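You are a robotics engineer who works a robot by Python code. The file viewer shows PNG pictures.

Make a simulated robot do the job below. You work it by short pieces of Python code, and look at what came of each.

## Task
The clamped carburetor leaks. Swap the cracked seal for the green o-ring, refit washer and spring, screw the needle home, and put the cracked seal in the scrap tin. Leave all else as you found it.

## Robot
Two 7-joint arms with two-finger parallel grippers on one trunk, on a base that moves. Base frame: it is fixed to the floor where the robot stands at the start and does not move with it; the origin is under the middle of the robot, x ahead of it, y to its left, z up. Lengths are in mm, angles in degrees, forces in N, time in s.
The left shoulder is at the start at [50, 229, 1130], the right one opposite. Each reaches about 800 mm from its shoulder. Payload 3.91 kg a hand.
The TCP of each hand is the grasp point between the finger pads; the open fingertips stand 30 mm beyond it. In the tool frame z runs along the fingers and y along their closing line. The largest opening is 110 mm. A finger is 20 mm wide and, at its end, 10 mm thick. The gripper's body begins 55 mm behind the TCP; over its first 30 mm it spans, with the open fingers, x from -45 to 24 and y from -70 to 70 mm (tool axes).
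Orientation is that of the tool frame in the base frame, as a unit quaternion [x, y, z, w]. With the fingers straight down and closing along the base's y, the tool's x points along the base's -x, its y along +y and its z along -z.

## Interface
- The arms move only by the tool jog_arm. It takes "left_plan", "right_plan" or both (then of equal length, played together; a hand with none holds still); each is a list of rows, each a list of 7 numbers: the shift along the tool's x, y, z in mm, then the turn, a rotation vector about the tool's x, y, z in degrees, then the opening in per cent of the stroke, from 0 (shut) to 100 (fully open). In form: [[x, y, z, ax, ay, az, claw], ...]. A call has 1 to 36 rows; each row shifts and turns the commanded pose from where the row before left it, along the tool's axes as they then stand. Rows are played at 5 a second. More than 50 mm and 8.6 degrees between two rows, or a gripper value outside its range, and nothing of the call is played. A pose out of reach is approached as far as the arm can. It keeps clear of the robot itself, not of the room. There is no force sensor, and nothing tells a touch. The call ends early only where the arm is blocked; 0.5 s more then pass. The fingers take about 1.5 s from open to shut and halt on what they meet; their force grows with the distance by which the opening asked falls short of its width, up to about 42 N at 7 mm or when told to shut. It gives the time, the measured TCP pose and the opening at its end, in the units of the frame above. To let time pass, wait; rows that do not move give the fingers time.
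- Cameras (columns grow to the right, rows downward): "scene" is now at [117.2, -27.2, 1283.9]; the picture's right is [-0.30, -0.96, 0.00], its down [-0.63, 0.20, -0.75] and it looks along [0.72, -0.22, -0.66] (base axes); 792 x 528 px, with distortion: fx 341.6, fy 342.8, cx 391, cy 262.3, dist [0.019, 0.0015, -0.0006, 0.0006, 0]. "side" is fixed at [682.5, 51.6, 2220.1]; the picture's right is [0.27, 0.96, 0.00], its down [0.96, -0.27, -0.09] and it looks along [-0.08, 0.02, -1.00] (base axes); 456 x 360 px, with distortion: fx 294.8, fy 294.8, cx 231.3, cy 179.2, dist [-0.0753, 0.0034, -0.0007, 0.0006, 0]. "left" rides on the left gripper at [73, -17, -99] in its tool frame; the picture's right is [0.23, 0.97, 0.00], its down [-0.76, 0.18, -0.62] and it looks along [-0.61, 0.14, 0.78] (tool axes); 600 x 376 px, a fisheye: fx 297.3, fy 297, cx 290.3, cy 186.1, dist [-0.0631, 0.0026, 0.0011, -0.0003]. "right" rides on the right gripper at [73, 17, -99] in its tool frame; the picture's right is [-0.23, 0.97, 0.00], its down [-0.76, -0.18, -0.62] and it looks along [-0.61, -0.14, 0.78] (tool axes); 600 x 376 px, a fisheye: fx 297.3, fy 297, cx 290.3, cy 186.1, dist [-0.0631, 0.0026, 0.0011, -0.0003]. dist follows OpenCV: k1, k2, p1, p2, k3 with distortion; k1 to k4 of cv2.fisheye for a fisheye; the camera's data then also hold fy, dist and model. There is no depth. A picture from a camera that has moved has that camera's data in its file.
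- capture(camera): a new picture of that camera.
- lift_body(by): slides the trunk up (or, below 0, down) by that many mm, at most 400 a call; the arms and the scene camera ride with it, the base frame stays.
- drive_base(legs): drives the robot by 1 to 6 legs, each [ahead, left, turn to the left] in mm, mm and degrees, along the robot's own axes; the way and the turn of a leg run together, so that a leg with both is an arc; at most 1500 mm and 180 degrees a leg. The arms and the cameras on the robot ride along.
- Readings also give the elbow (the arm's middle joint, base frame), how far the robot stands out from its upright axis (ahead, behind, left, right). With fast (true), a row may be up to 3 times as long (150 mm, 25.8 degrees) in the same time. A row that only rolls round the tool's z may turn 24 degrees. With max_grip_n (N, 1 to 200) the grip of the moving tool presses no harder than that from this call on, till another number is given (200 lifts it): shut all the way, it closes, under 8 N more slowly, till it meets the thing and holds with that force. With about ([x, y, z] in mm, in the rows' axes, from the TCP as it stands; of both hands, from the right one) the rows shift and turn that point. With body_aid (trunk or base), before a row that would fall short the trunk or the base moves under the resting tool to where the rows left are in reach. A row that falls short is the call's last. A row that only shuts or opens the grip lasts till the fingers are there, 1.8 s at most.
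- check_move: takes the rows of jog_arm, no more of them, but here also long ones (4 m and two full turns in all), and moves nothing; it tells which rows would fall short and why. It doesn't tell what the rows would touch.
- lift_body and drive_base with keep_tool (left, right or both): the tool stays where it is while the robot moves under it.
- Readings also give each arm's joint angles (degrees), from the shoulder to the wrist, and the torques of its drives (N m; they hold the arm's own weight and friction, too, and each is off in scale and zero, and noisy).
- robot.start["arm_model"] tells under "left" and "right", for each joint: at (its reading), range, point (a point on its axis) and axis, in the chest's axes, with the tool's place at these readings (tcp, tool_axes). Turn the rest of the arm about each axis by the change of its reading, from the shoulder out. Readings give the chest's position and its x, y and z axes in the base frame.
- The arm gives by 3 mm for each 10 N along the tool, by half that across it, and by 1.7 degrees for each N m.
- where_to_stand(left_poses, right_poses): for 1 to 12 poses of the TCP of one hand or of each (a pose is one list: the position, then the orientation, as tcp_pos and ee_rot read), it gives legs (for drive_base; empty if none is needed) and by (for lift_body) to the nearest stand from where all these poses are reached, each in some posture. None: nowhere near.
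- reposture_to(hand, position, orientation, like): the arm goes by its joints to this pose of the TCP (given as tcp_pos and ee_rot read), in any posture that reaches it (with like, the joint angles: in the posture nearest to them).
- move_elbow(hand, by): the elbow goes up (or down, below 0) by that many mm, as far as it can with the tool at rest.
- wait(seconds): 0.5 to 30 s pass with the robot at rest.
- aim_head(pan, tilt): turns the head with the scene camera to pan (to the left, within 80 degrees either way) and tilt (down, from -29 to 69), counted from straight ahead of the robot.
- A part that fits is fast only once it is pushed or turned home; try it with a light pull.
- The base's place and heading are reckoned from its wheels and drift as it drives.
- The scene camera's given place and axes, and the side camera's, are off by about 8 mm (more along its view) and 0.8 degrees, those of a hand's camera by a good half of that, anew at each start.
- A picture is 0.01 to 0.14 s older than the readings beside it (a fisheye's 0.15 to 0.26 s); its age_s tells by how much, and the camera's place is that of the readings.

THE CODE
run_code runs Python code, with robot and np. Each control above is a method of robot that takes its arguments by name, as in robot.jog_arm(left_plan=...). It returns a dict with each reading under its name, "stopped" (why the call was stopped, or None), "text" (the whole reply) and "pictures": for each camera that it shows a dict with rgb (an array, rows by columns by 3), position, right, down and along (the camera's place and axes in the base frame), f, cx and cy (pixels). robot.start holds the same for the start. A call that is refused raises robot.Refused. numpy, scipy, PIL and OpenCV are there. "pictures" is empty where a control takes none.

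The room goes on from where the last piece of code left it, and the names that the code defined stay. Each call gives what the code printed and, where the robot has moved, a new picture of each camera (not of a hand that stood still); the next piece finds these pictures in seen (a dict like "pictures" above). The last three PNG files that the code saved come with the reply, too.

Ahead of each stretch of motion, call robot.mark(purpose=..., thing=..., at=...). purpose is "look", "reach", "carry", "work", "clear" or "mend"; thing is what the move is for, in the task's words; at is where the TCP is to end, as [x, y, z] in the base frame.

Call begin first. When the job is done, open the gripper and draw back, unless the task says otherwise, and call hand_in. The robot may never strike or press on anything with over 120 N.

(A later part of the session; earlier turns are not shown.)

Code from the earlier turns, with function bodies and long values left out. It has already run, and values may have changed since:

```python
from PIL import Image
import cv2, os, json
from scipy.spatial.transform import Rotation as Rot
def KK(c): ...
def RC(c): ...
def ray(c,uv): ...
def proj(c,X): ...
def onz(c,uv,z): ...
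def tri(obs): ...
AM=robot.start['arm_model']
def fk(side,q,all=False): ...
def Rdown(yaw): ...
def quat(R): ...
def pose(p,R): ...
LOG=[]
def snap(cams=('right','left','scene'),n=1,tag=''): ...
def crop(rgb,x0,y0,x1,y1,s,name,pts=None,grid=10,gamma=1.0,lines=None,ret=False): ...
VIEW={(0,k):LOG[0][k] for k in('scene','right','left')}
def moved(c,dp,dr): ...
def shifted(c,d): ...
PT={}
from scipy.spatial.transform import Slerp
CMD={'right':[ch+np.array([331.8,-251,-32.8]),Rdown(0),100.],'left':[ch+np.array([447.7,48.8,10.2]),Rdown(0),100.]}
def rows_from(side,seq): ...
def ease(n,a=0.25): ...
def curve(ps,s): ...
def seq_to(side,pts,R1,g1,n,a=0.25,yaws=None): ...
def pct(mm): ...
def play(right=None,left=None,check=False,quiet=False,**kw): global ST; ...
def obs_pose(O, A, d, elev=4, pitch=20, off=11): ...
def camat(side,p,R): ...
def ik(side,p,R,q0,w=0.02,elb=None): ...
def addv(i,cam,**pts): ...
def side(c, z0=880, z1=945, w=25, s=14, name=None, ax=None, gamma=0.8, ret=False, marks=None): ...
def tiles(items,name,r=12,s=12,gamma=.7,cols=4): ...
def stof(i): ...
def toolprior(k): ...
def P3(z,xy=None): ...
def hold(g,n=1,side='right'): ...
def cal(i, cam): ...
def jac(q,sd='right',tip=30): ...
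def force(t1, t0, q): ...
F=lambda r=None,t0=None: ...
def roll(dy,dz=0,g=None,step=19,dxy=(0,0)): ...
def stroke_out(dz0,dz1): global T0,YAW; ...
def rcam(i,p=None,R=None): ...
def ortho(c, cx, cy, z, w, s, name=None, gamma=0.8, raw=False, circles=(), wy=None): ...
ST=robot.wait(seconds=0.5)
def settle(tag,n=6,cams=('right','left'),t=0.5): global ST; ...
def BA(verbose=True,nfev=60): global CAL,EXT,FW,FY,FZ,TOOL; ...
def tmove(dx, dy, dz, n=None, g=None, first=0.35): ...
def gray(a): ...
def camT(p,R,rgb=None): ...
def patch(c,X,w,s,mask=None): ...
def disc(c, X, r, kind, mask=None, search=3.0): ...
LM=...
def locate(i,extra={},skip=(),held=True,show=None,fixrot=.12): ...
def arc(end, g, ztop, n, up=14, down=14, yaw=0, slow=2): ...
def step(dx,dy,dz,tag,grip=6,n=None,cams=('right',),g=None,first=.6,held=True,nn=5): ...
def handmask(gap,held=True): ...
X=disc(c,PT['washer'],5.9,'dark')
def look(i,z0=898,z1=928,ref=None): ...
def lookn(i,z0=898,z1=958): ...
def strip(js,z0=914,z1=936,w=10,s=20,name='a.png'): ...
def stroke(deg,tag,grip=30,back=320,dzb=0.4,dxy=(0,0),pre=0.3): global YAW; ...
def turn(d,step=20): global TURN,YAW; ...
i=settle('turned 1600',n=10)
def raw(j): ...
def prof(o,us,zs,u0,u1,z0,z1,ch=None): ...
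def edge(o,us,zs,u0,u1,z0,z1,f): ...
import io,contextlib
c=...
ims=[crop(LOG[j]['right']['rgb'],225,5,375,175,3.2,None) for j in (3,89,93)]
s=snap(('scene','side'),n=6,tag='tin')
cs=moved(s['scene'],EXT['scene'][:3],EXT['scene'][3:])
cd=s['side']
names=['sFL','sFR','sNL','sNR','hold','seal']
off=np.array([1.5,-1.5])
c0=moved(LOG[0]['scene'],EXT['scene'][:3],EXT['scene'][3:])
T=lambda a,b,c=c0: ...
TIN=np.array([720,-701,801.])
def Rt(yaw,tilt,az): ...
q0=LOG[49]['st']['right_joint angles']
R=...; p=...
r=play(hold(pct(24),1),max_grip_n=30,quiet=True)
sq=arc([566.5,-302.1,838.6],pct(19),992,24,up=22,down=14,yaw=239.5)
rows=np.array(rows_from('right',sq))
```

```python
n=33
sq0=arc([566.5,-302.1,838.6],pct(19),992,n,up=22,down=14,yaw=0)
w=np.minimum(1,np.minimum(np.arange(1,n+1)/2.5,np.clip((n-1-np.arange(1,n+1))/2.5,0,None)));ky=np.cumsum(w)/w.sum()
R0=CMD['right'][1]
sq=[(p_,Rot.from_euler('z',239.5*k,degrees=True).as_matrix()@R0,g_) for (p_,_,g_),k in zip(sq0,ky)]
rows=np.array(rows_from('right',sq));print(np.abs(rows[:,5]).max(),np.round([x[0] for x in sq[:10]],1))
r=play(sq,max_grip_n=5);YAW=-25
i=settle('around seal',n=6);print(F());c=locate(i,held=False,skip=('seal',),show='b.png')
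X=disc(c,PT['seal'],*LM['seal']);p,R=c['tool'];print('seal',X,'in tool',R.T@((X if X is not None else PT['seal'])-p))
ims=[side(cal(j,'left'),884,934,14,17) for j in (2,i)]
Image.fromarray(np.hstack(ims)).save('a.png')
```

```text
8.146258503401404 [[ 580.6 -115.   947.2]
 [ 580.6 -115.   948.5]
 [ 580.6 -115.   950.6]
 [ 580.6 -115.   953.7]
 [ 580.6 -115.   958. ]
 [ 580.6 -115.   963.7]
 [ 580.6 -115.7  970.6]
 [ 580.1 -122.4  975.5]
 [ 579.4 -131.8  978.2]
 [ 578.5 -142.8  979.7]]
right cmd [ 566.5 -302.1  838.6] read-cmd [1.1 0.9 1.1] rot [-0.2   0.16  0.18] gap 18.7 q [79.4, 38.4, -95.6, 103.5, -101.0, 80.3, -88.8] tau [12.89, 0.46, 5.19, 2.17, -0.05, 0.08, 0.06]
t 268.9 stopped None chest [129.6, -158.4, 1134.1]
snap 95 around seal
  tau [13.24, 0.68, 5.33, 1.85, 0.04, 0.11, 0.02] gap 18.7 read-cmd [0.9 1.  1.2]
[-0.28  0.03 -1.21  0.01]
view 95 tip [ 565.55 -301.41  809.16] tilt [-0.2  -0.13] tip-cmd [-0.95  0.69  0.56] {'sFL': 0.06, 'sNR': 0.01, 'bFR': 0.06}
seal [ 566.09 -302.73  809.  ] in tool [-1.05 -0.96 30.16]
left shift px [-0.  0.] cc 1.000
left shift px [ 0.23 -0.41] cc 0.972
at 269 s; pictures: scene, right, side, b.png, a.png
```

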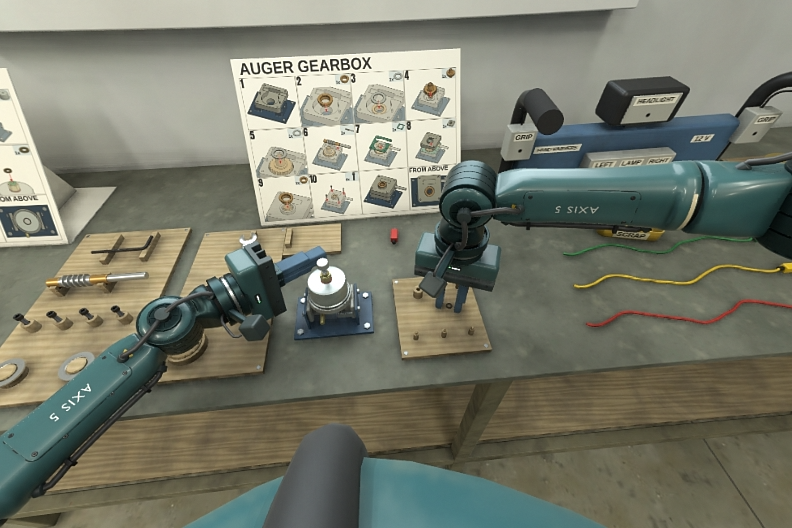

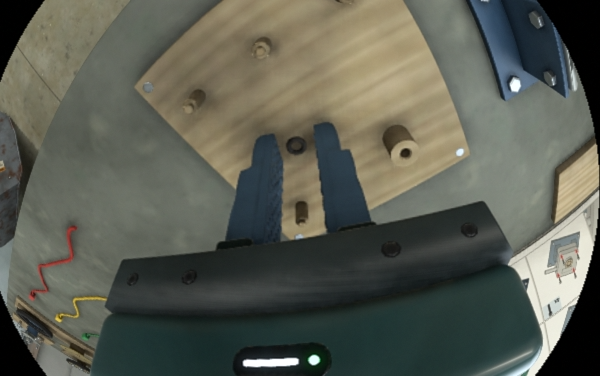

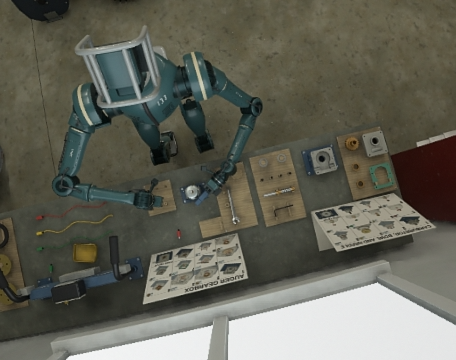

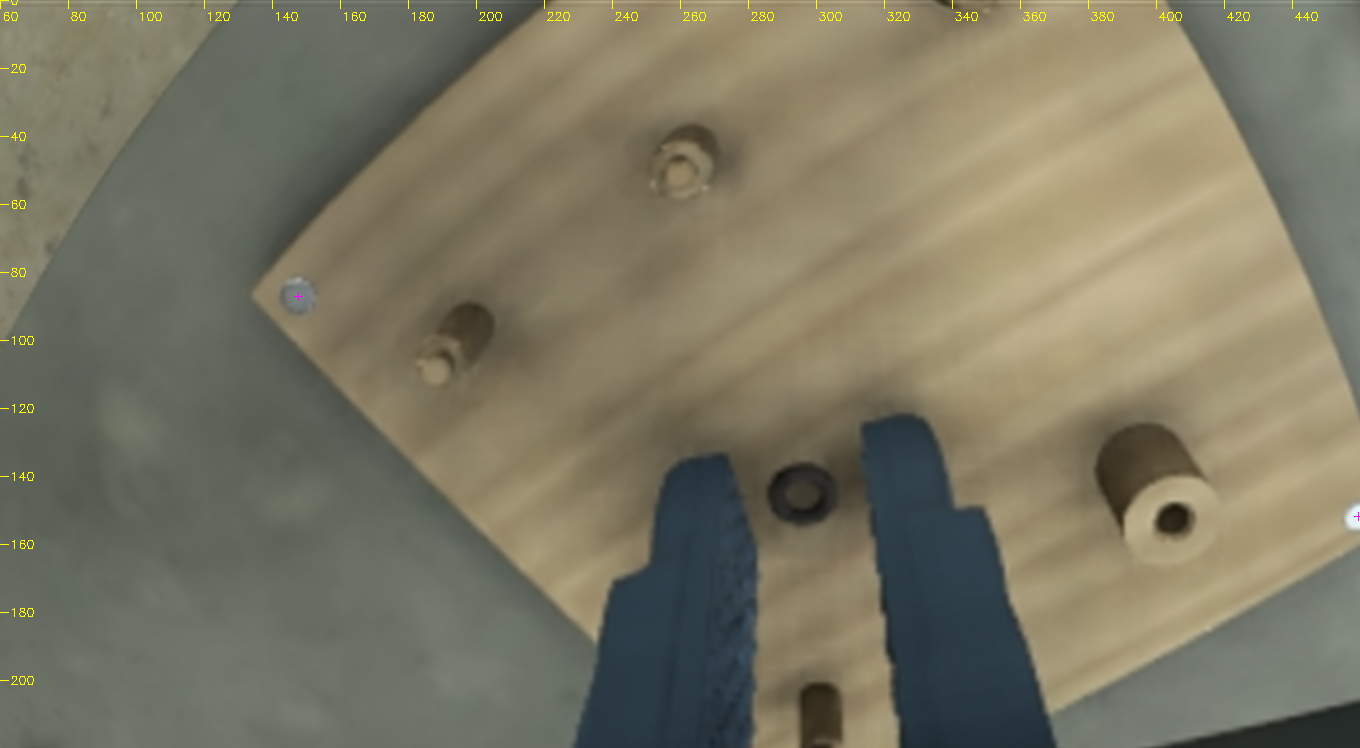

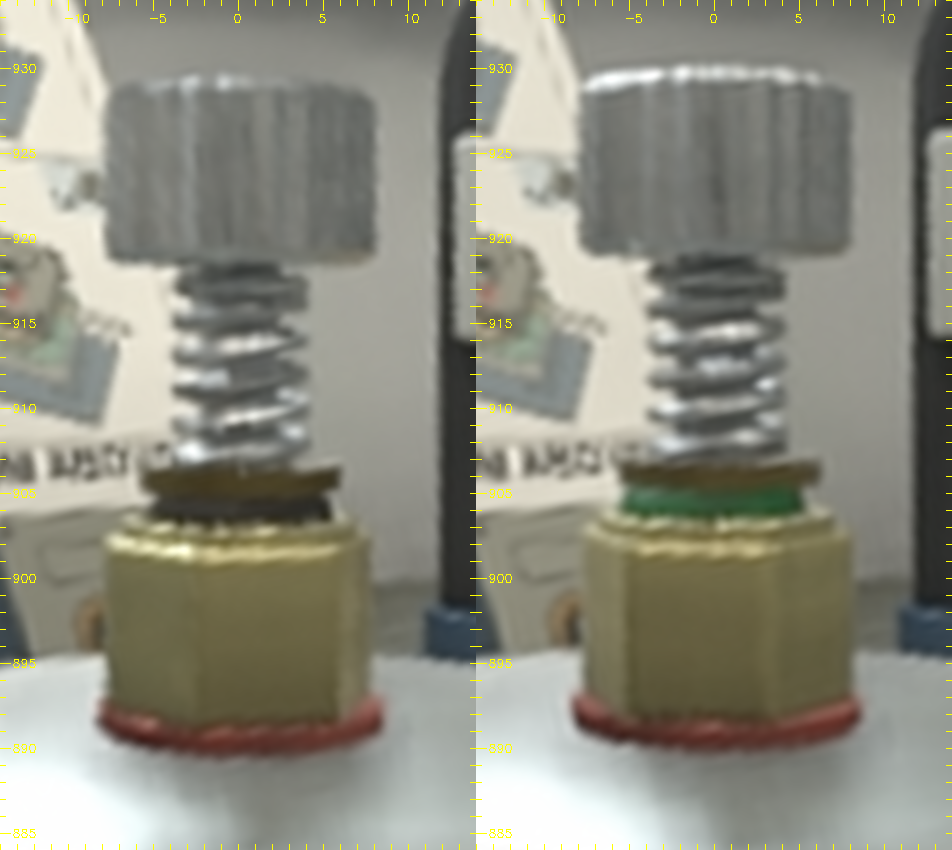

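```python
def meas(j):
    with contextlib.redirect_stdout(io.StringIO()):c=cal(j,'left')
    o,us,zs=side(c,878,936,30,20,ret='raw')
    L=lambda a:a.mean(1);Y=lambda a:a[:,0]-a[:,2];Rd=lambda a:a[:,0]-a[:,1]
    far=(edge(o,us,zs,-11.5,-9,893.5,897,L)+edge(o,us,zs,8.7,10.5,893.5,897,L))/2
    near=edge(o,us,zs,-5,5,880.5,884,L)
    gb=edge(o,us,zs,-4,4,888.5,890.6,L)
    z,a=prof(o,us,zs,-4,4,888,894);v=np.clip(Rd(a)-10,0,None);gc=(z*v).sum()/v.sum()
    z,a=prof(o,us,zs,-3,3,900,903);v=L(a);v=np.clip(v-np.percentile(v,50),0,None);hb=(z*v).sum()/v.sum()
    wt=edge(o,us,zs,4.6,5.6,906,908,L)
    st=LOG[j]['st']
    print(j,'far %.2f near %.2f gasketBot %.2f gasketC %.2f nutHi %.2f washerTop %.2f'%(far,near,gb,gc,hb,wt),' gasket-bowl %.2f'%(gc-(far+near)/2),'nutHi-gasket %.2f'%(hb-gc),np.round(st['left_tcp_pos'],1),np.round(st['chest position'],1))
for j in [2,3,4,5,6,7,8,11,13,16,21,40,53,64,78,82,86,88,89,90,92,93,95]:meas(j)
ims=[]
for j in (2,3,4,5):
    with contextlib.redirect_stdout(io.StringIO()):c=cal(j,'left')
    o=side(c,880,910,11,16);cv2.putText(o,str(j),(30,60),0,1,(255,0,0),2);ims.append(o)
Image.fromarray(np.hstack(ims)).save('a.png')
```

```text
2 far 895.34 near 882.00 gasketBot 889.49 gasketC 890.56 nutHi 901.55 washerTop 906.48  gasket-bowl 1.89 nutHi-gasket 11.00 [624.3 -85.9 889. ] [ 131.  -157.4 1134.4]
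3 far 895.46 near 882.40 gasketBot 889.65 gasketC 890.68 nutHi 901.74 washerTop 906.81  gasket-bowl 1.76 nutHi-gasket 11.06 [624.1 -85.8 889.2] [ 130.7 -157.4 1134.4]
4 far 895.52 near 882.31 gasketBot 889.71 gasketC 890.75 nutHi 901.81 washerTop 906.88  gasket-bowl 1.83 nutHi-gasket 11.06 [624.1 -86.  889.2] [ 130.8 -157.5 1134.4]
5 far 895.49 near 881.91 gasketBot 889.70 gasketC 890.75 nutHi 901.78 washerTop 906.87  gasket-bowl 2.05 nutHi-gasket 11.03 [624.3 -85.8 889. ] [ 131.  -157.4 1134.4]
6 far 895.53 near 882.45 gasketBot 889.72 gasketC 890.78 nutHi 901.82 washerTop 906.84  gasket-bowl 1.79 nutHi-gasket 11.04 [624.3 -85.9 889. ] [ 130.5 -158.5 1132.4]
7 far 895.55 near 881.96 gasketBot 889.80 gasketC 890.83 nutHi 901.87 washerTop 906.94  gasket-bowl 2.07 nutHi-gasket 11.04 [624.4 -85.8 889. ] [ 130.6 -158.4 1132.4]
8 far 895.59 near 882.46 gasketBot 889.73 gasketC 890.74 nutHi 901.84 washerTop 906.79  gasket-bowl 1.72 nutHi-gasket 11.09 [624.7 -85.7 889.1] [ 131.7 -157.1 1133.3]
11 far 895.63 near 882.46 gasketBot 889.79 gasketC 890.82 nutHi 901.90 washerTop 906.98  gasket-bowl 1.78 nutHi-gasket 11.08 [624.6 -85.7 889. ] [ 131.6 -157.1 1133.6]
13 far 895.59 near 882.39 gasketBot 889.72 gasketC 890.75 nutHi 901.82 washerTop 906.86  gasket-bowl 1.75 nutHi-gasket 11.08 [624.7 -85.7 889.1] [ 131.7 -157.1 1132.8]
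16 far 895.61 near 882.04 gasketBot 889.83 gasketC 890.87 nutHi 901.91 washerTop 906.99  gasket-bowl 2.05 nutHi-gasket 11.04 [624.6 -85.8 889. ] [ 131.7 -157.1 1132.8]
21 far 895.63 near 882.41 gasketBot 889.81 gasketC 890.85 nutHi 901.91 washerTop 907.15  gasket-bowl 1.84 nutHi-gasket 11.06 [624.6 -85.7 889. ] [ 129.8 -158.2 1133.9]
40 far 895.61 near 882.44 gasketBot 889.82 gasketC 890.87 nutHi 901.91 washerTop 906.03  gasket-bowl 1.85 nutHi-gasket 11.04 [624.6 -85.8 889. ] [ 130.2 -156.8 1134.3]
53 far 895.65 near 882.42 gasketBot 889.86 gasketC 890.90 nutHi 901.90 washerTop 907.75  gasket-bowl 1.86 nutHi-gasket 11.00 [624.6 -85.8 889. ] [ 130.5 -158.2 1137.7]
64 far 895.61 near 882.43 gasketBot 889.77 gasketC 890.84 nutHi 901.89 washerTop 906.03  gasket-bowl 1.82 nutHi-gasket 11.06 [624.6 -85.7 889. ] [ 130.5 -158.2 1137.7]
78 far 895.62 near 881.98 gasketBot 889.80 gasketC 890.86 nutHi 901.87 washerTop 906.94  gasket-bowl 2.06 nutHi-gasket 11.02 [624.6 -85.7 889. ] [ 130.7 -157.5 1129.7]
82 far 895.64 near 881.75 gasketBot 889.83 gasketC 890.89 nutHi 901.92 washerTop 906.99  gasket-bowl 2.19 nutHi-gasket 11.03 [624.6 -85.8 889. ] [ 130.7 -157.3 1128.3]
86 far 895.65 near 882.47 gasketBot 889.84 gasketC 890.90 nutHi 901.94 washerTop 906.97  gasket-bowl 1.85 nutHi-gasket 11.04 [624.6 -85.8 888.4] [ 130.1 -157.3 1131.1]
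88 far 895.62 near 882.44 gasketBot 889.79 gasketC 890.84 nutHi 901.90 washerTop 906.95  gasket-bowl 1.81 nutHi-gasket 11.06 [624.5 -85.8 888.5] [ 130.  -158.4 1132.9]
89 far 895.62 near 882.40 gasketBot 889.75 gasketC 890.79 nutHi 901.87 washerTop 906.92  gasket-bowl 1.78 nutHi-gasket 11.08 [624.6 -86.3 889.8] [ 129.6 -158.7 1132.9]
90 far 895.59 near 881.76 gasketBot 889.73 gasketC 890.83 nutHi 901.87 washerTop 906.90  gasket-bowl 2.15 nutHi-gasket 11.04 [624.7 -86.  889.7] [ 129.8 -158.3 1132.9]
92 far 895.58 near 882.42 gasketBot 889.81 gasketC 890.84 nutHi 901.85 washerTop 906.94  gasket-bowl 1.84 nutHi-gasket 11.01 [624.8 -85.9 889.6] [ 129.6 -158.2 1134.1]
93 far 895.71 near 882.50 gasketBot 889.87 gasketC 890.93 nutHi 901.92 washerTop 907.23  gasket-bowl 1.82 nutHi-gasket 10.99 [624.9 -86.2 889.6] [ 129.6 -158.6 1134.1]
95 far 895.60 near 881.67 gasketBot 889.85 gasketC 890.88 nutHi 901.89 washerTop 906.92  gasket-bowl 2.24 nutHi-gasket 11.01 [624.8 -86.1 889.6] [ 129.6 -158.4 1134.1]
at 269 s; pictures: a.png
```

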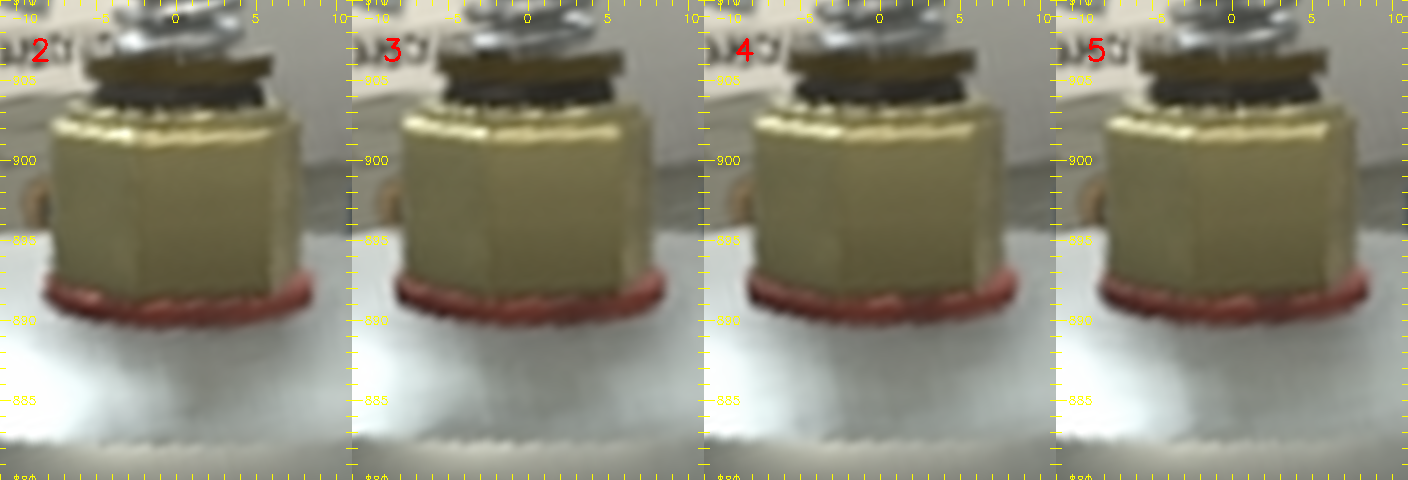

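```python
for j in (2,3,92,93,95):
    with contextlib.redirect_stdout(io.StringIO()):c=cal(j,'left')
    o,us,zs=side(c,878,936,30,20,ret='raw');L=lambda a:a.mean(1)
    z,a=prof(o,us,zs,-3,3,900,903);v=L(a);v=np.clip(v-np.percentile(v,50),0,None);hb=(z*v).sum()/v.sum()
    z,a=prof(o,us,zs,-4,4,888,894);v=np.clip(a[:,0]-a[:,1]-10,0,None);gc=(z*v).sum()/v.sum()
    bl=edge(o,us,zs,-6.8,-4.6,917.8,920,L);br=edge(o,us,zs,4.6,6.8,917.8,920,L)
    z,a=prof(o,us,zs,-4,-.5,928,931);v=L(a);v=np.clip(v-np.percentile(v,65),0,None);th=(z*v).sum()/v.sum()
    print(j,'botL-nut %.2f botR-nut %.2f topHi-nut %.2f'%(bl-hb,br-hb,th-hb),' vs gasket %.2f %.2f %.2f'%(bl-gc,br-gc,th-gc))
for j in (6,8,11,13,86,87,88,89):
    with contextlib.redirect_stdout(io.StringIO()):c=cal(j,'left')
    o,us,zs=side(c,878,936,30,20,ret='raw')
    z,a=prof(o,us,zs,-3,3,900,903);v=L(a);v=np.clip(v-np.percentile(v,50),0,None);hb=(z*v).sum()/v.sum()
    print(j,'top-nut %.2f'%(edge(o,us,zs,-7,-4.8,928.3,933.5,L)-hb))
for j in (3,4,93):
    with contextlib.redirect_stdout(io.StringIO()):c=cal(j,'left')
    o,us,zs=side(c,878,936,30,20,ret='raw')
    z,a=prof(o,us,zs,-3,3,900,903);v=L(a);v=np.clip(v-np.percentile(v,50),0,None);hb=(z*v).sum()/v.sum()
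    print(j,'top-nut %.2f'%(edge(o,us,zs,-7,-4.8,928.3,933.5,L)-hb))
```

```text
2 botL-nut 16.88 botR-nut 16.86 topHi-nut 27.67  vs gasket 27.87 27.85 38.67
3 botL-nut 16.41 botR-nut 17.01 topHi-nut 27.54  vs gasket 27.46 28.06 38.59
92 botL-nut 17.02 botR-nut 17.11 topHi-nut 27.98  vs gasket 28.03 28.12 38.99
93 botL-nut 16.99 botR-nut 16.98 topHi-nut 27.69  vs gasket 27.98 27.97 38.68
95 botL-nut 17.01 botR-nut 17.00 topHi-nut 27.80  vs gasket 28.02 28.01 38.81
6 top-nut 28.49
8 top-nut 29.37
11 top-nut 29.84
13 top-nut 30.83
86 top-nut 30.40
87 top-nut 29.58
88 top-nut 28.74
89 top-nut 28.17
3 top-nut 27.67
4 top-nut 27.72
93 top-nut 27.82
at 269 s; pictures: none, as the robot has not moved
```

```python
LM.pop('seal',None)
i,c=step(-0.4,-0.4,1.6,'tips at board',grip=5,n=2,held=False)
X=disc(c,PT['seal'],5.3,'dark');p,R=c['tool'];print('seal',X,'in tool',R.T@((X if X is not None else PT['seal'])-p))
print('green pick',LOG[51]['cam']['tool'][0]+30*LOG[51]['cam']['tool'][1][:,2],LOG[51]['st']['right_joint torques'],LOG[50]['st']['right_joint torques'],LOG[48]['st']['right_joint torques'])
```

```text
t 270.2 stopped None chest [129.6, -158.4, 1134.1]
snap 96 tips at board
  tau [12.28, 1.03, 4.72, 2.24, 0.23, 0.24, 0.01] gap 19.2 read-cmd [ 0.01 -0.57  1.5 ]
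  F [-1.36 -0.17 -2.41  0.02]
view 96 tip [ 566.25 -302.74  808.27] tilt [-0.1 -0.1] tip-cmd [-0.44 -0.11  1.27] {'sFL': 0.09, 'sNR': 0.06, 'bFR': 0.08}
seal [ 566.15 -302.7   809.  ] in tool [ 0.11 -0.   29.27]
green pick [ 509.72 -293.88  808.58] [11.53, 0.41, 4.89, 2.56, -0.01, 0.09, 0.05] [11.64, 0.58, 4.9, 2.49, -0.01, 0.09, 0.03] [11.84, 0.09, 4.77, 1.92, 0.04, -0.27, 0.02]
at 271 s; pictures: scene, side
```

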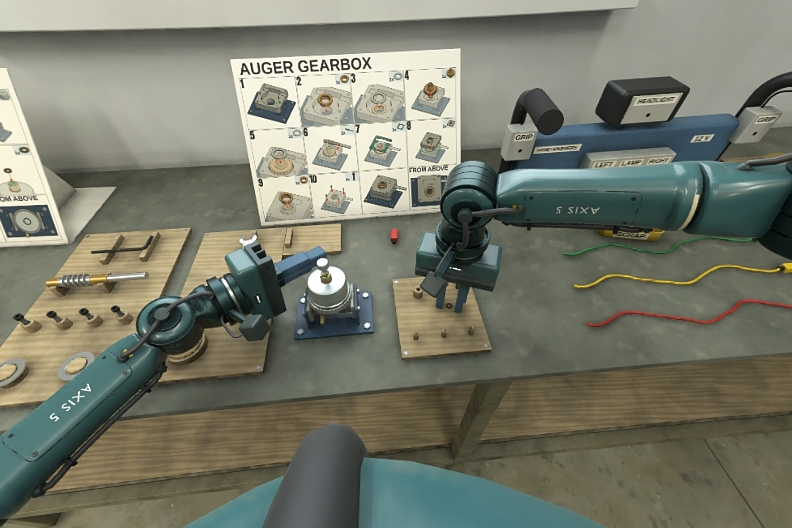

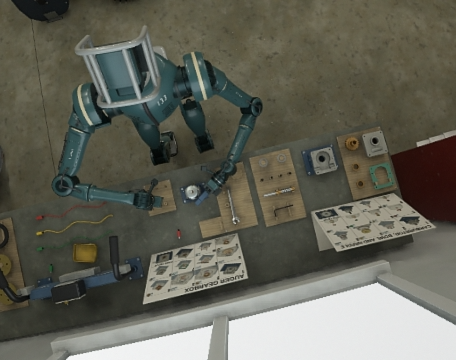

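```python
r=play(hold(0,1),max_grip_n=5,quiet=True)
i=settle('seal regripped',n=5,cams=('right',));print(F())
a=crop(LOG[i]['right']['rgb'],270,115,330,170,11,None,pts=[(297.2,143.5)]);b=crop(LOG[52]['right']['rgb'],270,115,330,170,11,None,pts=[(297.2,143.5)])
Image.fromarray(np.hstack([a,b])).save('a.png')
p0,R0,_=CMD['right'];R1=Rt(-25,20,-30)
tipH=np.array([712,-698,826.]);pH=tipH-30*R1[:,2]
n=24
ctrl=[p0+[0,0,12],p0+[0,0,60],np.array([555,-480,915.]),np.array([620,-660,915.]),pH+[0,0,50],pH+[0,0,10]]
from scipy.special import comb
u=np.linspace(0,1,300)[:,None];mid=sum(comb(5,k)*u**k*(1-u)**(5-k)*ctrl[k] for k in range(6))
path=np.vstack([p0,mid,pH]);Ls=np.r_[0,np.cumsum(np.linalg.norm(np.diff(path,axis=0),axis=1))]
t=np.arange(1,n+1)/n;sv=((10*t**3-15*t**4+6*t**5)*.93+.07*t)*Ls[-1]
P_=np.stack([np.interp(sv,Ls,path[:,k]) for k in range(3)],1)
k=np.clip((t-.2)/.55,0,1);k=k*k*(3-2*k);Rs=Slerp([0,1],Rot.from_matrix([R0,R1]))(k).as_matrix()
sqR=[(P_[j],Rs[j],0) for j in range(n)]
pl,Rl,_=CMD['left'];e=ease(n,.3)
sqL=[(pl-Rl[:,2]*90*x+np.array([-20,0,130])*x**1.5,Rl,0) for x in e]
q=ST['right_joint angles'];G0=np.array([678,-442,1053.]);G1=np.array([842,-481,1025.])
for (p_,R_,_) in sqR:
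    q,er,el=ik('right',p_,R_,q);pts=np.array(fk('right',q,True)[2])+ST['chest position']
    seg=np.vstack([np.linspace(pts[3],pts[5],20),np.linspace(pts[5],p_,15)]);G=np.linspace(G0,G1,12)
    print(np.round(p_+30*R_[:,2]),'d_axis_to_grip %.0f'%np.linalg.norm(seg[:,None]-G,axis=2).min(),'err %.1f'%er,np.round(q),np.round(el))
play(sqR,sqL,check=True);print(sqL[-1][0])
```

```text
t 272.0 stopped None chest [129.4, -158.4, 1134.1]
snap 97 seal regripped
  tau [11.95, 0.61, 4.45, 1.84, 0.06, 0.09, 0.02] gap 10.2 read-cmd [-0.29 -0.47  1.5 ]
[-0.35  0.17 -4.2   0.01]
[ 567. -303.  809.] d_axis_to_grip 164 err 0.0 [  79.   38.  -96.  103. -101.   80.  -89.] [ 430. -564. 1085.]
[ 567. -303.  812.] d_axis_to_grip 163 err 0.0 [  80.   39.  -95.  103. -101.   80.  -89.] [ 430. -565. 1086.]
[ 567. -303.  818.] d_axis_to_grip 163 err 0.0 [  80.   39.  -95.  104. -100.   81.  -89.] [ 430. -566. 1089.]
[ 567. -305.  828.] d_axis_to_grip 162 err 0.0 [ 81.  39. -95. 105. -99.  82. -89.] [ 428. -568. 1093.]
[ 566. -315.  838.] d_axis_to_grip 159 err 0.0 [ 82.  41. -94. 106. -98.  83. -90.] [ 423. -577. 1099.]
[ 567. -332.  847.] d_axis_to_grip 154 err 0.0 [ 83.  44. -94. 107. -98.  83. -92.] [ 414. -589. 1104.]
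[ 568. -354.  854.] d_axis_to_grip 145 err 0.0 [ 84.  48. -93. 108. -98.  84. -94.] [ 402. -603. 1109.]
[ 571. -381.  861.] d_axis_to_grip 133 err 0.0 [ 85.  52. -93. 109. -99.  84. -97.] [ 387. -618. 1114.]
[ 576. -411.  866.] d_axis_to_grip 122 err 0.0 [  86.   56.  -93.  110. -100.   84. -100.] [ 369. -633. 1118.]
[ 582. -445.  871.] d_axis_to_grip 115 err 0.0 [  86.   60.  -94.  109. -101.   83. -105.] [ 351. -646. 1121.]
[ 590. -479.  874.] d_axis_to_grip 114 err 0.0 [  87.   64.  -94.  108. -102.   82. -109.] [ 333. -657. 1123.]
[ 600. -515.  876.] d_axis_to_grip 121 err 0.0 [  87.   67.  -94.  106. -104.   80. -115.] [ 318. -665. 1125.]
[ 613. -550.  878.] d_axis_to_grip 134 err 0.0 [  87.   69.  -94.  102. -105.   78. -120.] [ 307. -670. 1125.]
[ 626. -583.  878.] d_axis_to_grip 150 err 0.0 [  87.   70.  -94.   98. -106.   75. -125.] [ 302. -673. 1125.]
[ 642. -614.  877.] d_axis_to_grip 167 err 0.0 [  86.   71.  -94.   92. -106.   72. -130.] [ 301. -673. 1125.]
[ 657. -640.  875.] d_axis_to_grip 183 err 0.0 [  86.   70.  -94.   86. -105.   70. -135.] [ 306. -671. 1123.]
[ 673. -663.  871.] d_axis_to_grip 197 err 0.0 [  85.   68.  -93.   80. -104.   67. -139.] [ 314. -667. 1121.]
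[ 688. -679.  865.] d_axis_to_grip 208 err 0.0 [  84.   65.  -93.   73. -103.   66. -144.] [ 327. -660. 1118.]
[ 701. -691.  857.] d_axis_to_grip 216 err 0.0 [  83.   62.  -93.   66. -101.   64. -147.] [ 339. -653. 1114.]
[ 709. -697.  847.] d_axis_to_grip 219 err 0.0 [  82.   60.  -93.   62. -100.   63. -150.] [ 349. -646. 1109.]
[ 712. -698.  837.] d_axis_to_grip 220 err 0.0 [  81.   59.  -93.   60. -100.   61. -150.] [ 353. -643. 1105.]
[ 712. -698.  831.] d_axis_to_grip 220 err 0.0 [  80.   59.  -93.   59. -100.   61. -150.] [ 354. -642. 1103.]
[ 712. -698.  828.] d_axis_to_grip 220 err 0.0 [  80.   59.  -93.   59. -100.   60. -150.] [ 354. -642. 1101.]
[ 712. -698.  826.] d_axis_to_grip 221 err 0.0 [  80.   59.  -93.   59. -100.   60. -150.] [ 355. -642. 1101.]
right_plan 24 max step 36.16938205172354 2.26785763975847
left_plan 24 max step 11.363374800461642 0.0
every row is in reach
[ 557.79   -8.67 1026.19]
at 273 s; pictures: scene, right, side, a.png
```

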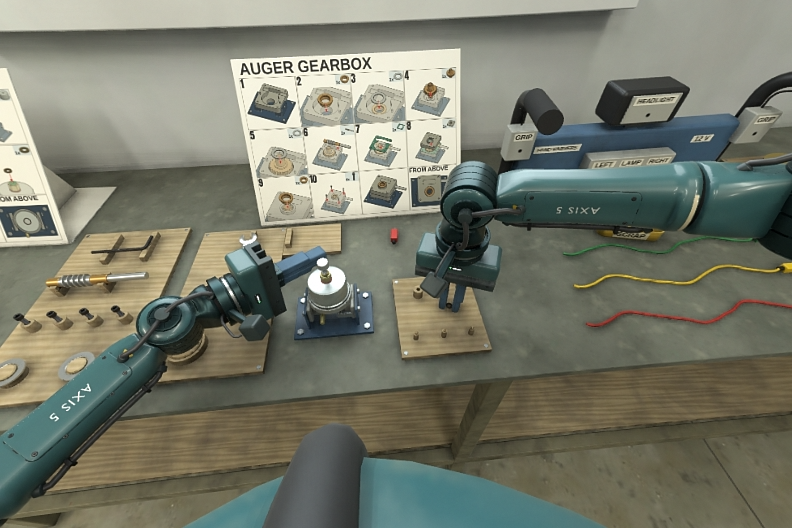

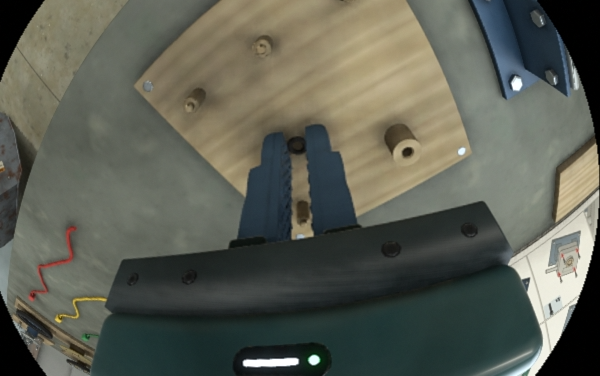

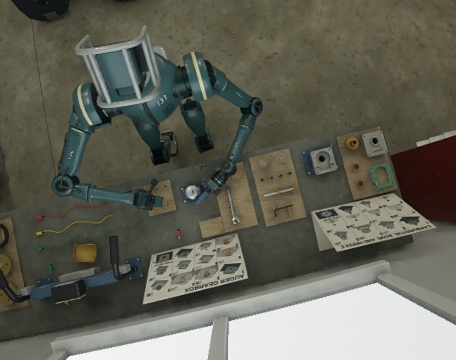

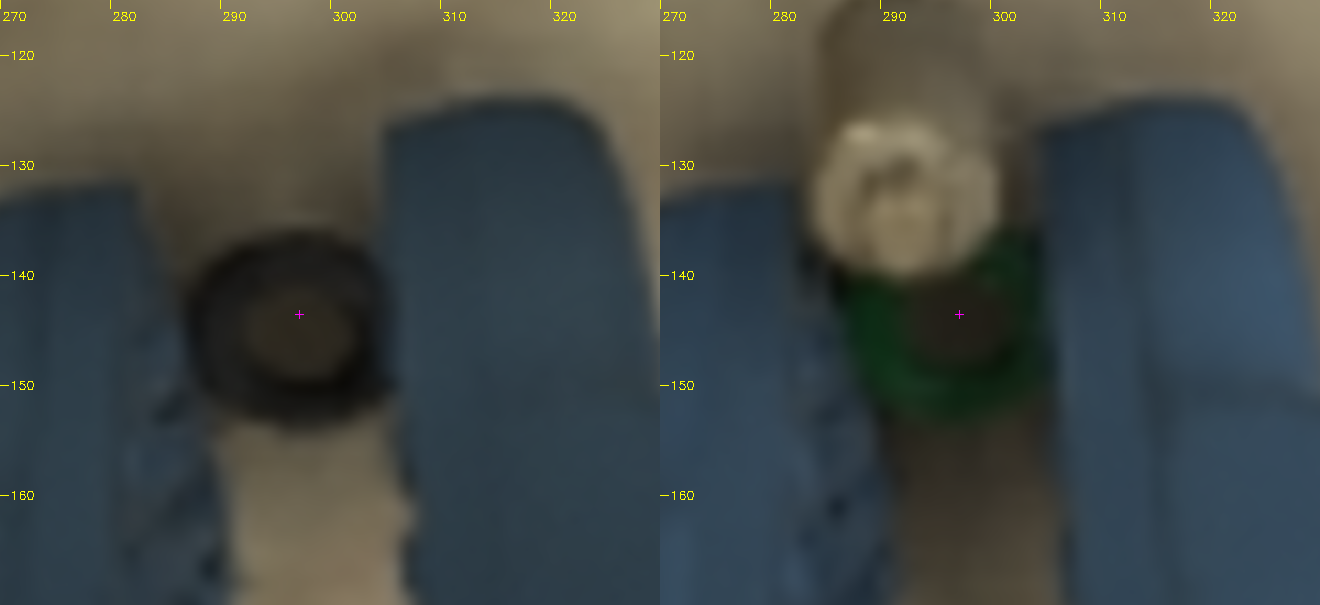

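```python
ctrl=[p0+[0,0,14],p0+[0,0,70],np.array([515,-480,915.]),np.array([610,-665,915.]),pH+[0,0,50],pH+[0,0,10]]
n=26
mid=sum(comb(5,k)*u**k*(1-u)**(5-k)*ctrl[k] for k in range(6))
path=np.vstack([p0,mid,pH]);Ls=np.r_[0,np.cumsum(np.linalg.norm(np.diff(path,axis=0),axis=1))]
t=np.arange(1,n+1)/n;sv=((10*t**3-15*t**4+6*t**5)*.93+.07*t)*Ls[-1]
P_=np.stack([np.interp(sv,Ls,path[:,k]) for k in range(3)],1)
k=np.clip((t-.2)/.55,0,1);k=k*k*(3-2*k);Rs=Slerp([0,1],Rot.from_matrix([R0,R1]))(k).as_matrix()
sqR=[(P_[j],Rs[j],0) for j in range(n)]
e=ease(n,.3)
sqL=[(pl-Rl[:,2]*110*x+np.array([-20,0,130])*x**1.5,Rl,60*float(np.clip((x-.65)/.35,0,1))) for x in e]
play(sqR,sqL,check=True)
robot.mark(purpose='carry',thing='cracked seal',at=[703,-693,836])
r=play(sqR,sqL,max_grip_n=5)
i=settle('seal over tin',n=5,cams=('right','scene'))
VIEW[(i,'right')]=LOG[i]['right'];pp,RR=toolprior((i,'right'));c=camT(pp,RR,LOG[i]['right']['rgb']);print('tip',pp+30*RR[:,2])
crop(c['rgb'],150,20,450,240,4,'a.png',pts=[proj(c,np.array(x,float)) for x in [(775,-667,820),(695,-639,820),(665,-742,820),(747,-767,820),(712,-698,801)]],grid=20)
ortho(c,720,-701,801,75,6,name='b.png')
```

```text
right_plan 26 max step 34.34083384873516 2.0935590401089934
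left_plan 26 max step 10.974384863428455 0.0
every row is in reach
right cmd [ 703.11 -692.87  854.19] read-cmd [ 2.29 -0.63  2.51] rot [ 0.05  0.05 -0.1 ] gap 10.2 q [79.0, 58.3, -92.0, 58.3, -100.2, 60.3, -150.9] tau [13.61, 2.54, 4.58, 0.74, -0.15, -0.16, 0.01]
left cmd [ 547.22    8.25 1027.58] read-cmd [ 0.18 -2.15  1.62] rot [-0.05  0.02 -0.13] gap 64.9 q [7.4, 68.0, -18.0, 129.1, -56.2, 18.4, -146.7] tau [5.96, 7.61, 5.26, 3.26, 0.26, -0.61, 0.08]
t 278.5 stopped None chest [130.3, -157.4, 1134.7]
snap 98 seal over tin
  tau [13.33, 2.42, 4.62, 0.75, -0.15, -0.17, 0.0] gap 10.2 read-cmd [ 2.39 -0.83  2.71]
tip [ 713.91 -697.68  828.63]
at 279 s; pictures: scene, right, left, side, a.png, b.png
```

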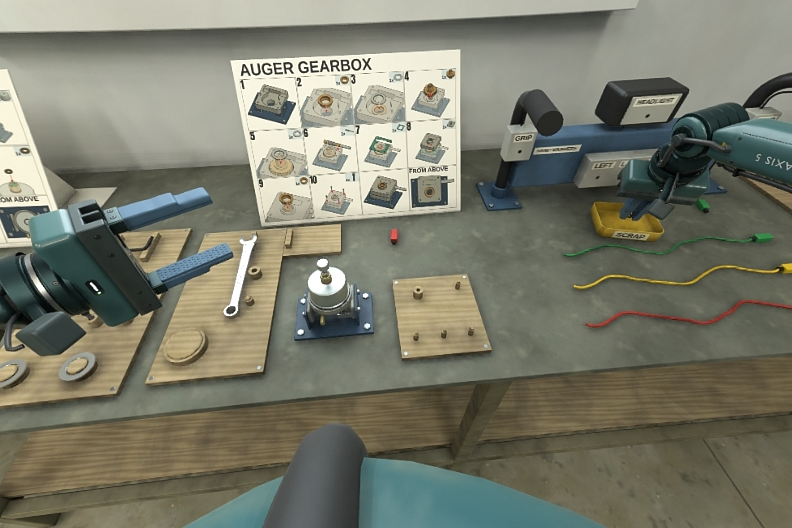

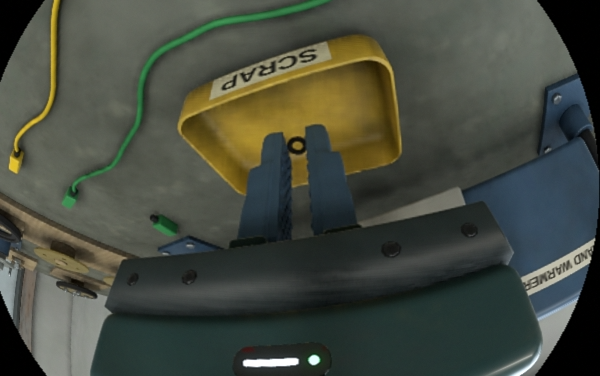

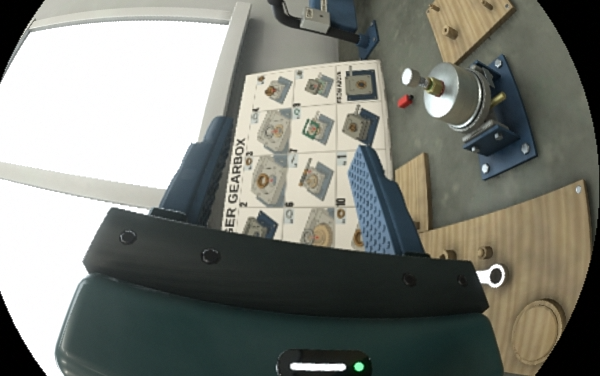

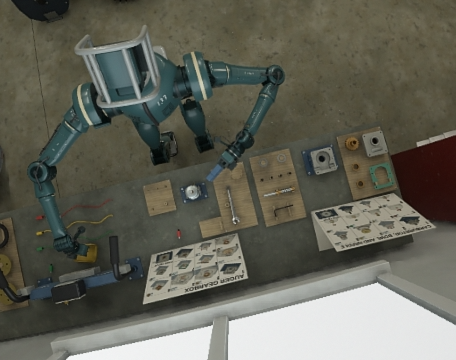

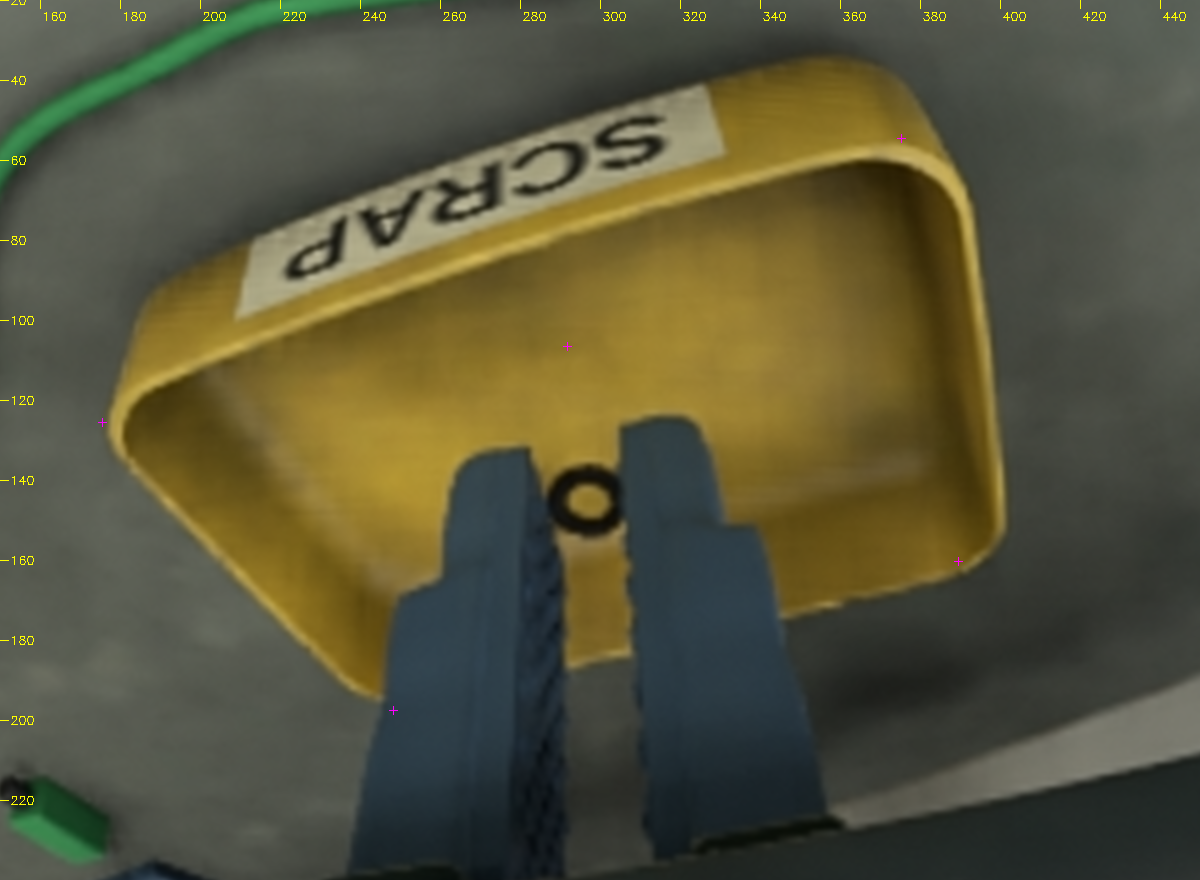

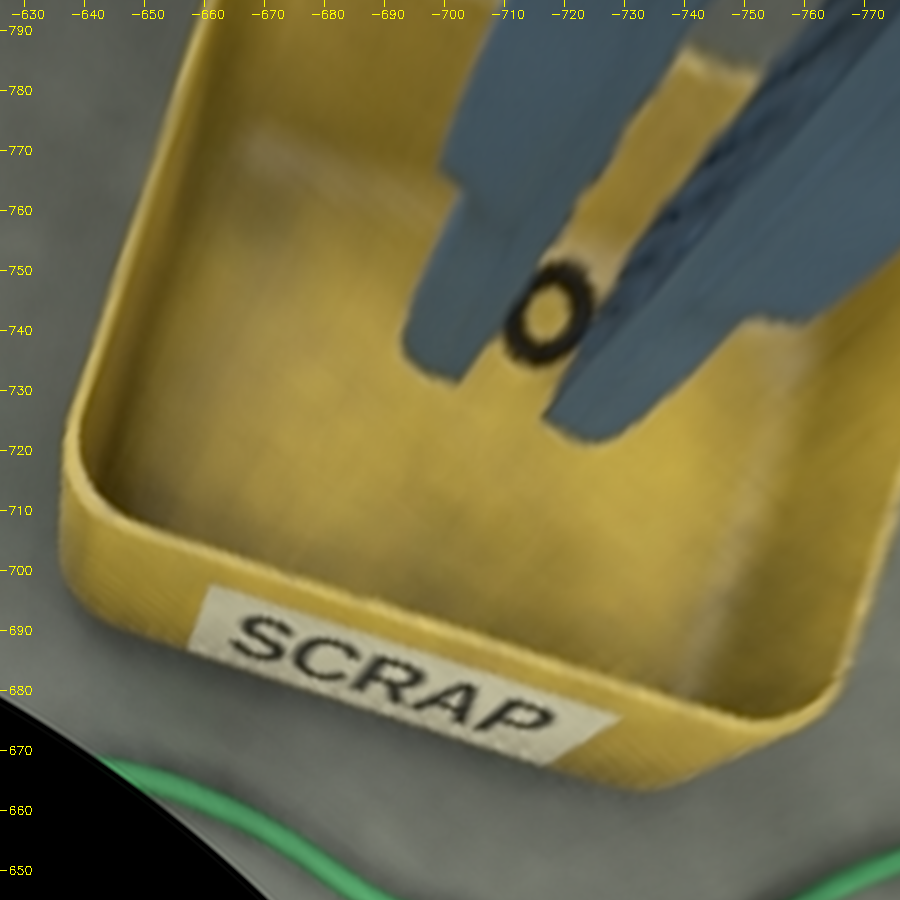

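```python
p1_,R1_,_=CMD['right']
r=play(seq_to('right',[p1_+[1,0,-20]],R1_,0,6,a=.3),max_grip_n=5,quiet=True);print(r['right_joint torques'],r['right_finger_gap'])
robot.mark(purpose='clear',thing='cracked seal',at=[560,-600,1010])
r=play(hold(pct(24),1),max_grip_n=5,quiet=True)
i=settle('seal released in tin',n=5,cams=('right',))
crop(LOG[i]['right']['rgb'],150,20,450,240,4,'a.png',grid=20)
```

```text
t 280.5 stopped None chest [130.1, -157.3, 1134.8]
[11.96, 1.79, 4.28, 0.56, -0.01, -0.26, 0.0] 10.2
t 281.1 stopped None chest [130.0, -157.3, 1134.7]
snap 99 seal released in tin
  tau [12.19, 1.64, 3.9, 1.0, 0.06, -0.08, 0.05] gap 24.2 read-cmd [ 0.39 -2.03  1.41]
at 282 s; pictures: scene, right, left, side, a.png
```

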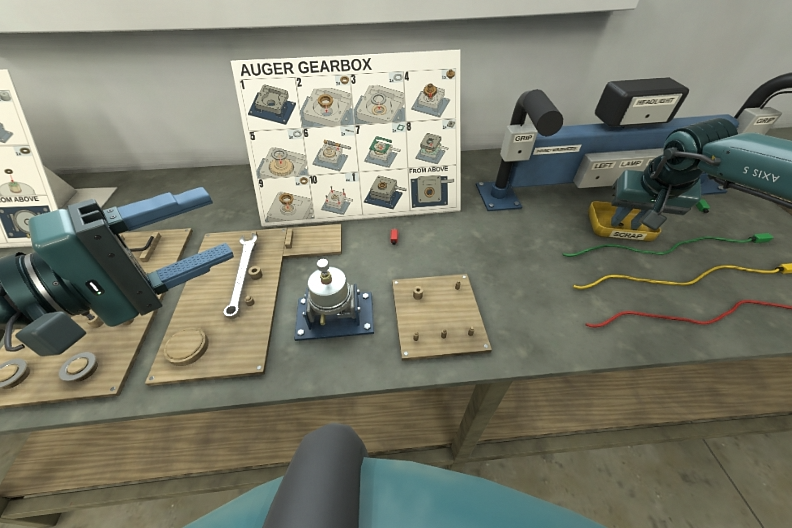

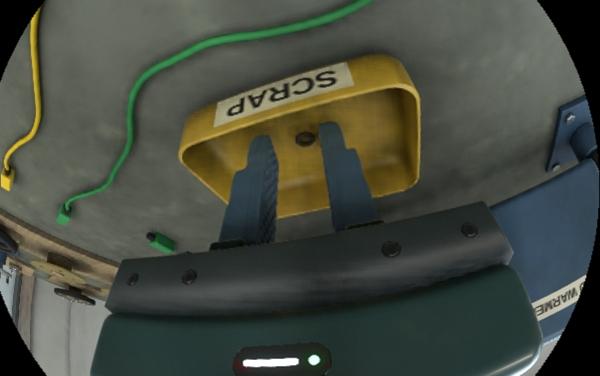

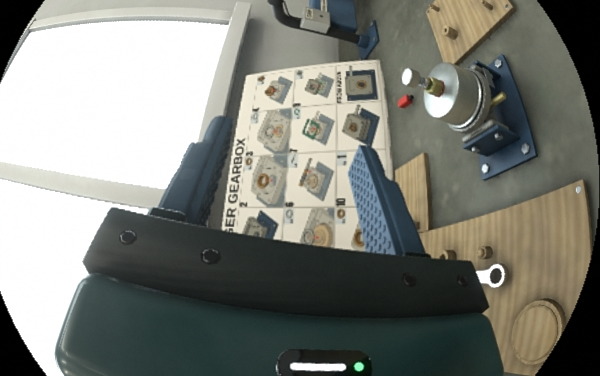

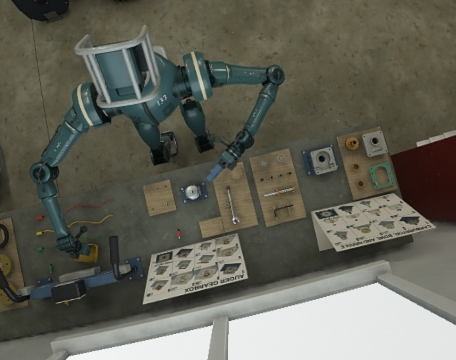

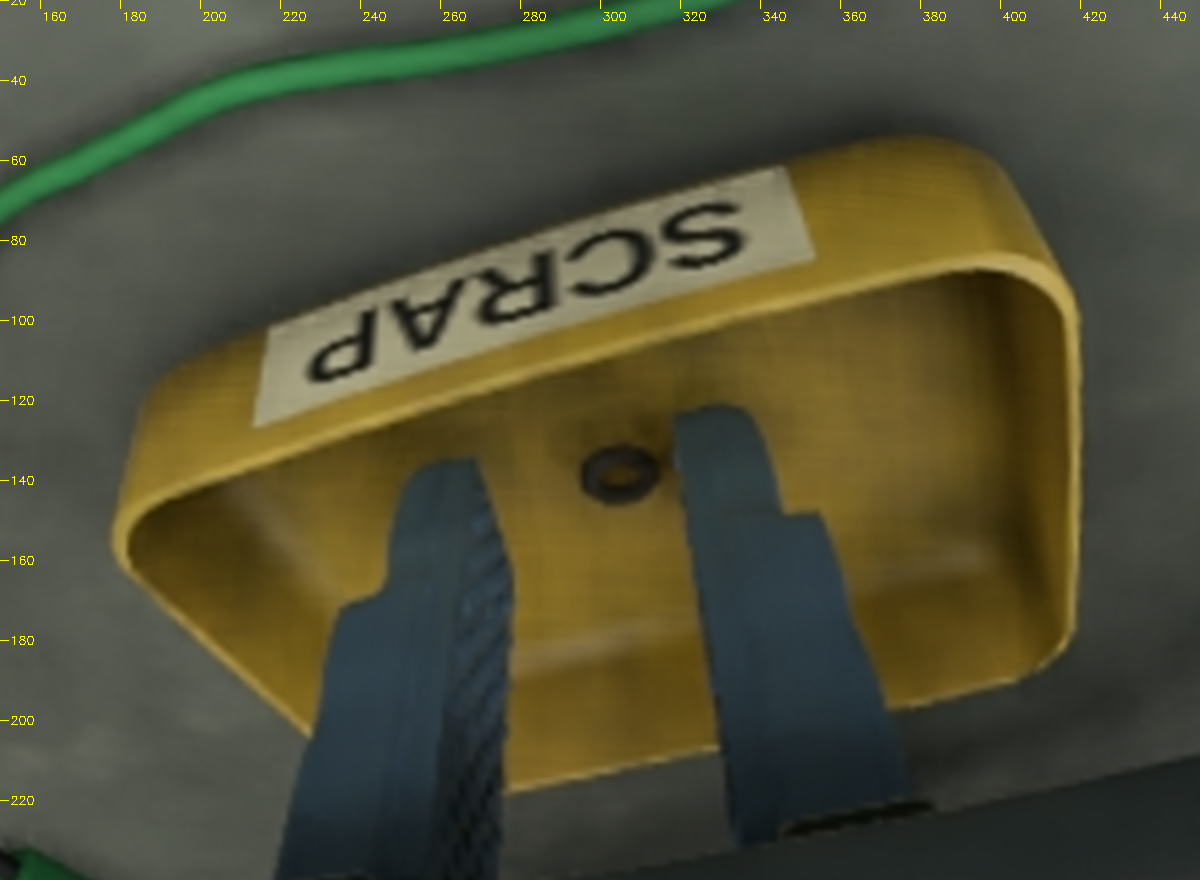

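```python
p1_,R1_,g1_=CMD['right'];n=13
end=np.array([570,-625,1000.])
ctrl=[p1_,p1_+[0,0,55],p1_+[-15,8,120],end]
mid=sum(comb(3,k)*u**k*(1-u)**(3-k)*ctrl[k] for k in range(4));Ls=np.r_[0,np.cumsum(np.linalg.norm(np.diff(mid,axis=0),axis=1))]
t=np.arange(1,n+1)/n;sv=((10*t**3-15*t**4+6*t**5)*.85+.15*t)*Ls[-1]
P_=np.stack([np.interp(sv,Ls,mid[:,k]) for k in range(3)],1)
sq=[(P_[j],R1_,g1_+(70-g1_)*float(np.clip((t[j]-.45)/.5,0,1))) for j in range(n)]
print(np.round(P_));play(sq,check=True)
r=play(sq,max_grip_n=200)
i=settle('final',n=6,cams=('right','left','scene','side'))
crop(LOG[i]['right']['rgb'],180,0,420,180,5,'a.png',grid=20)
crop(LOG[i]['left']['rgb'],380,30,560,200,6,'b.png',grid=20)
a=np.asarray(LOG[0]['scene']['rgb']);b=np.asarray(LOG[i]['scene']['rgb'])
Image.fromarray(np.vstack([cv2.resize(x[150:420],None,fx=2,fy=2,interpolation=cv2.INTER_CUBIC) for x in (a,b)]).clip(0,255).astype(np.uint8)).save('c.png')
```

```text
[[ 704. -693.  838.]
 [ 704. -693.  846.]
 [ 703. -692.  860.]
 [ 699. -690.  881.]
 [ 690. -686.  906.]
 [ 674. -678.  931.]
 [ 653. -667.  953.]
 [ 630. -655.  970.]
 [ 609. -645.  983.]
 [ 592. -636.  991.]
 [ 580. -630.  996.]
 [ 573. -627.  999.]
 [ 570. -625. 1000.]]
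right_plan 13 max step 32.30395978784467 0.0
every row is in reach
right cmd [ 570. -625. 1000.] read-cmd [2.3 0.8 0.1] rot [-0.09 -0.12  0.48] gap 76.6 q [92.5, 83.5, -84.7, 107.0, -103.7, 85.2, -132.1] tau [8.06, -0.08, 5.78, 0.6, -0.21, -0.02, 0.03]
t 284.5 stopped None chest [130.3, -157.3, 1134.7]
snap 100 final
  tau [7.9, -0.57, 5.7, 0.57, -0.24, -0.13, 0.0] gap 76.6 read-cmd [2.5 0.4 0. ]
at 285 s; pictures: scene, right, side, a.png, b.png, c.png
```

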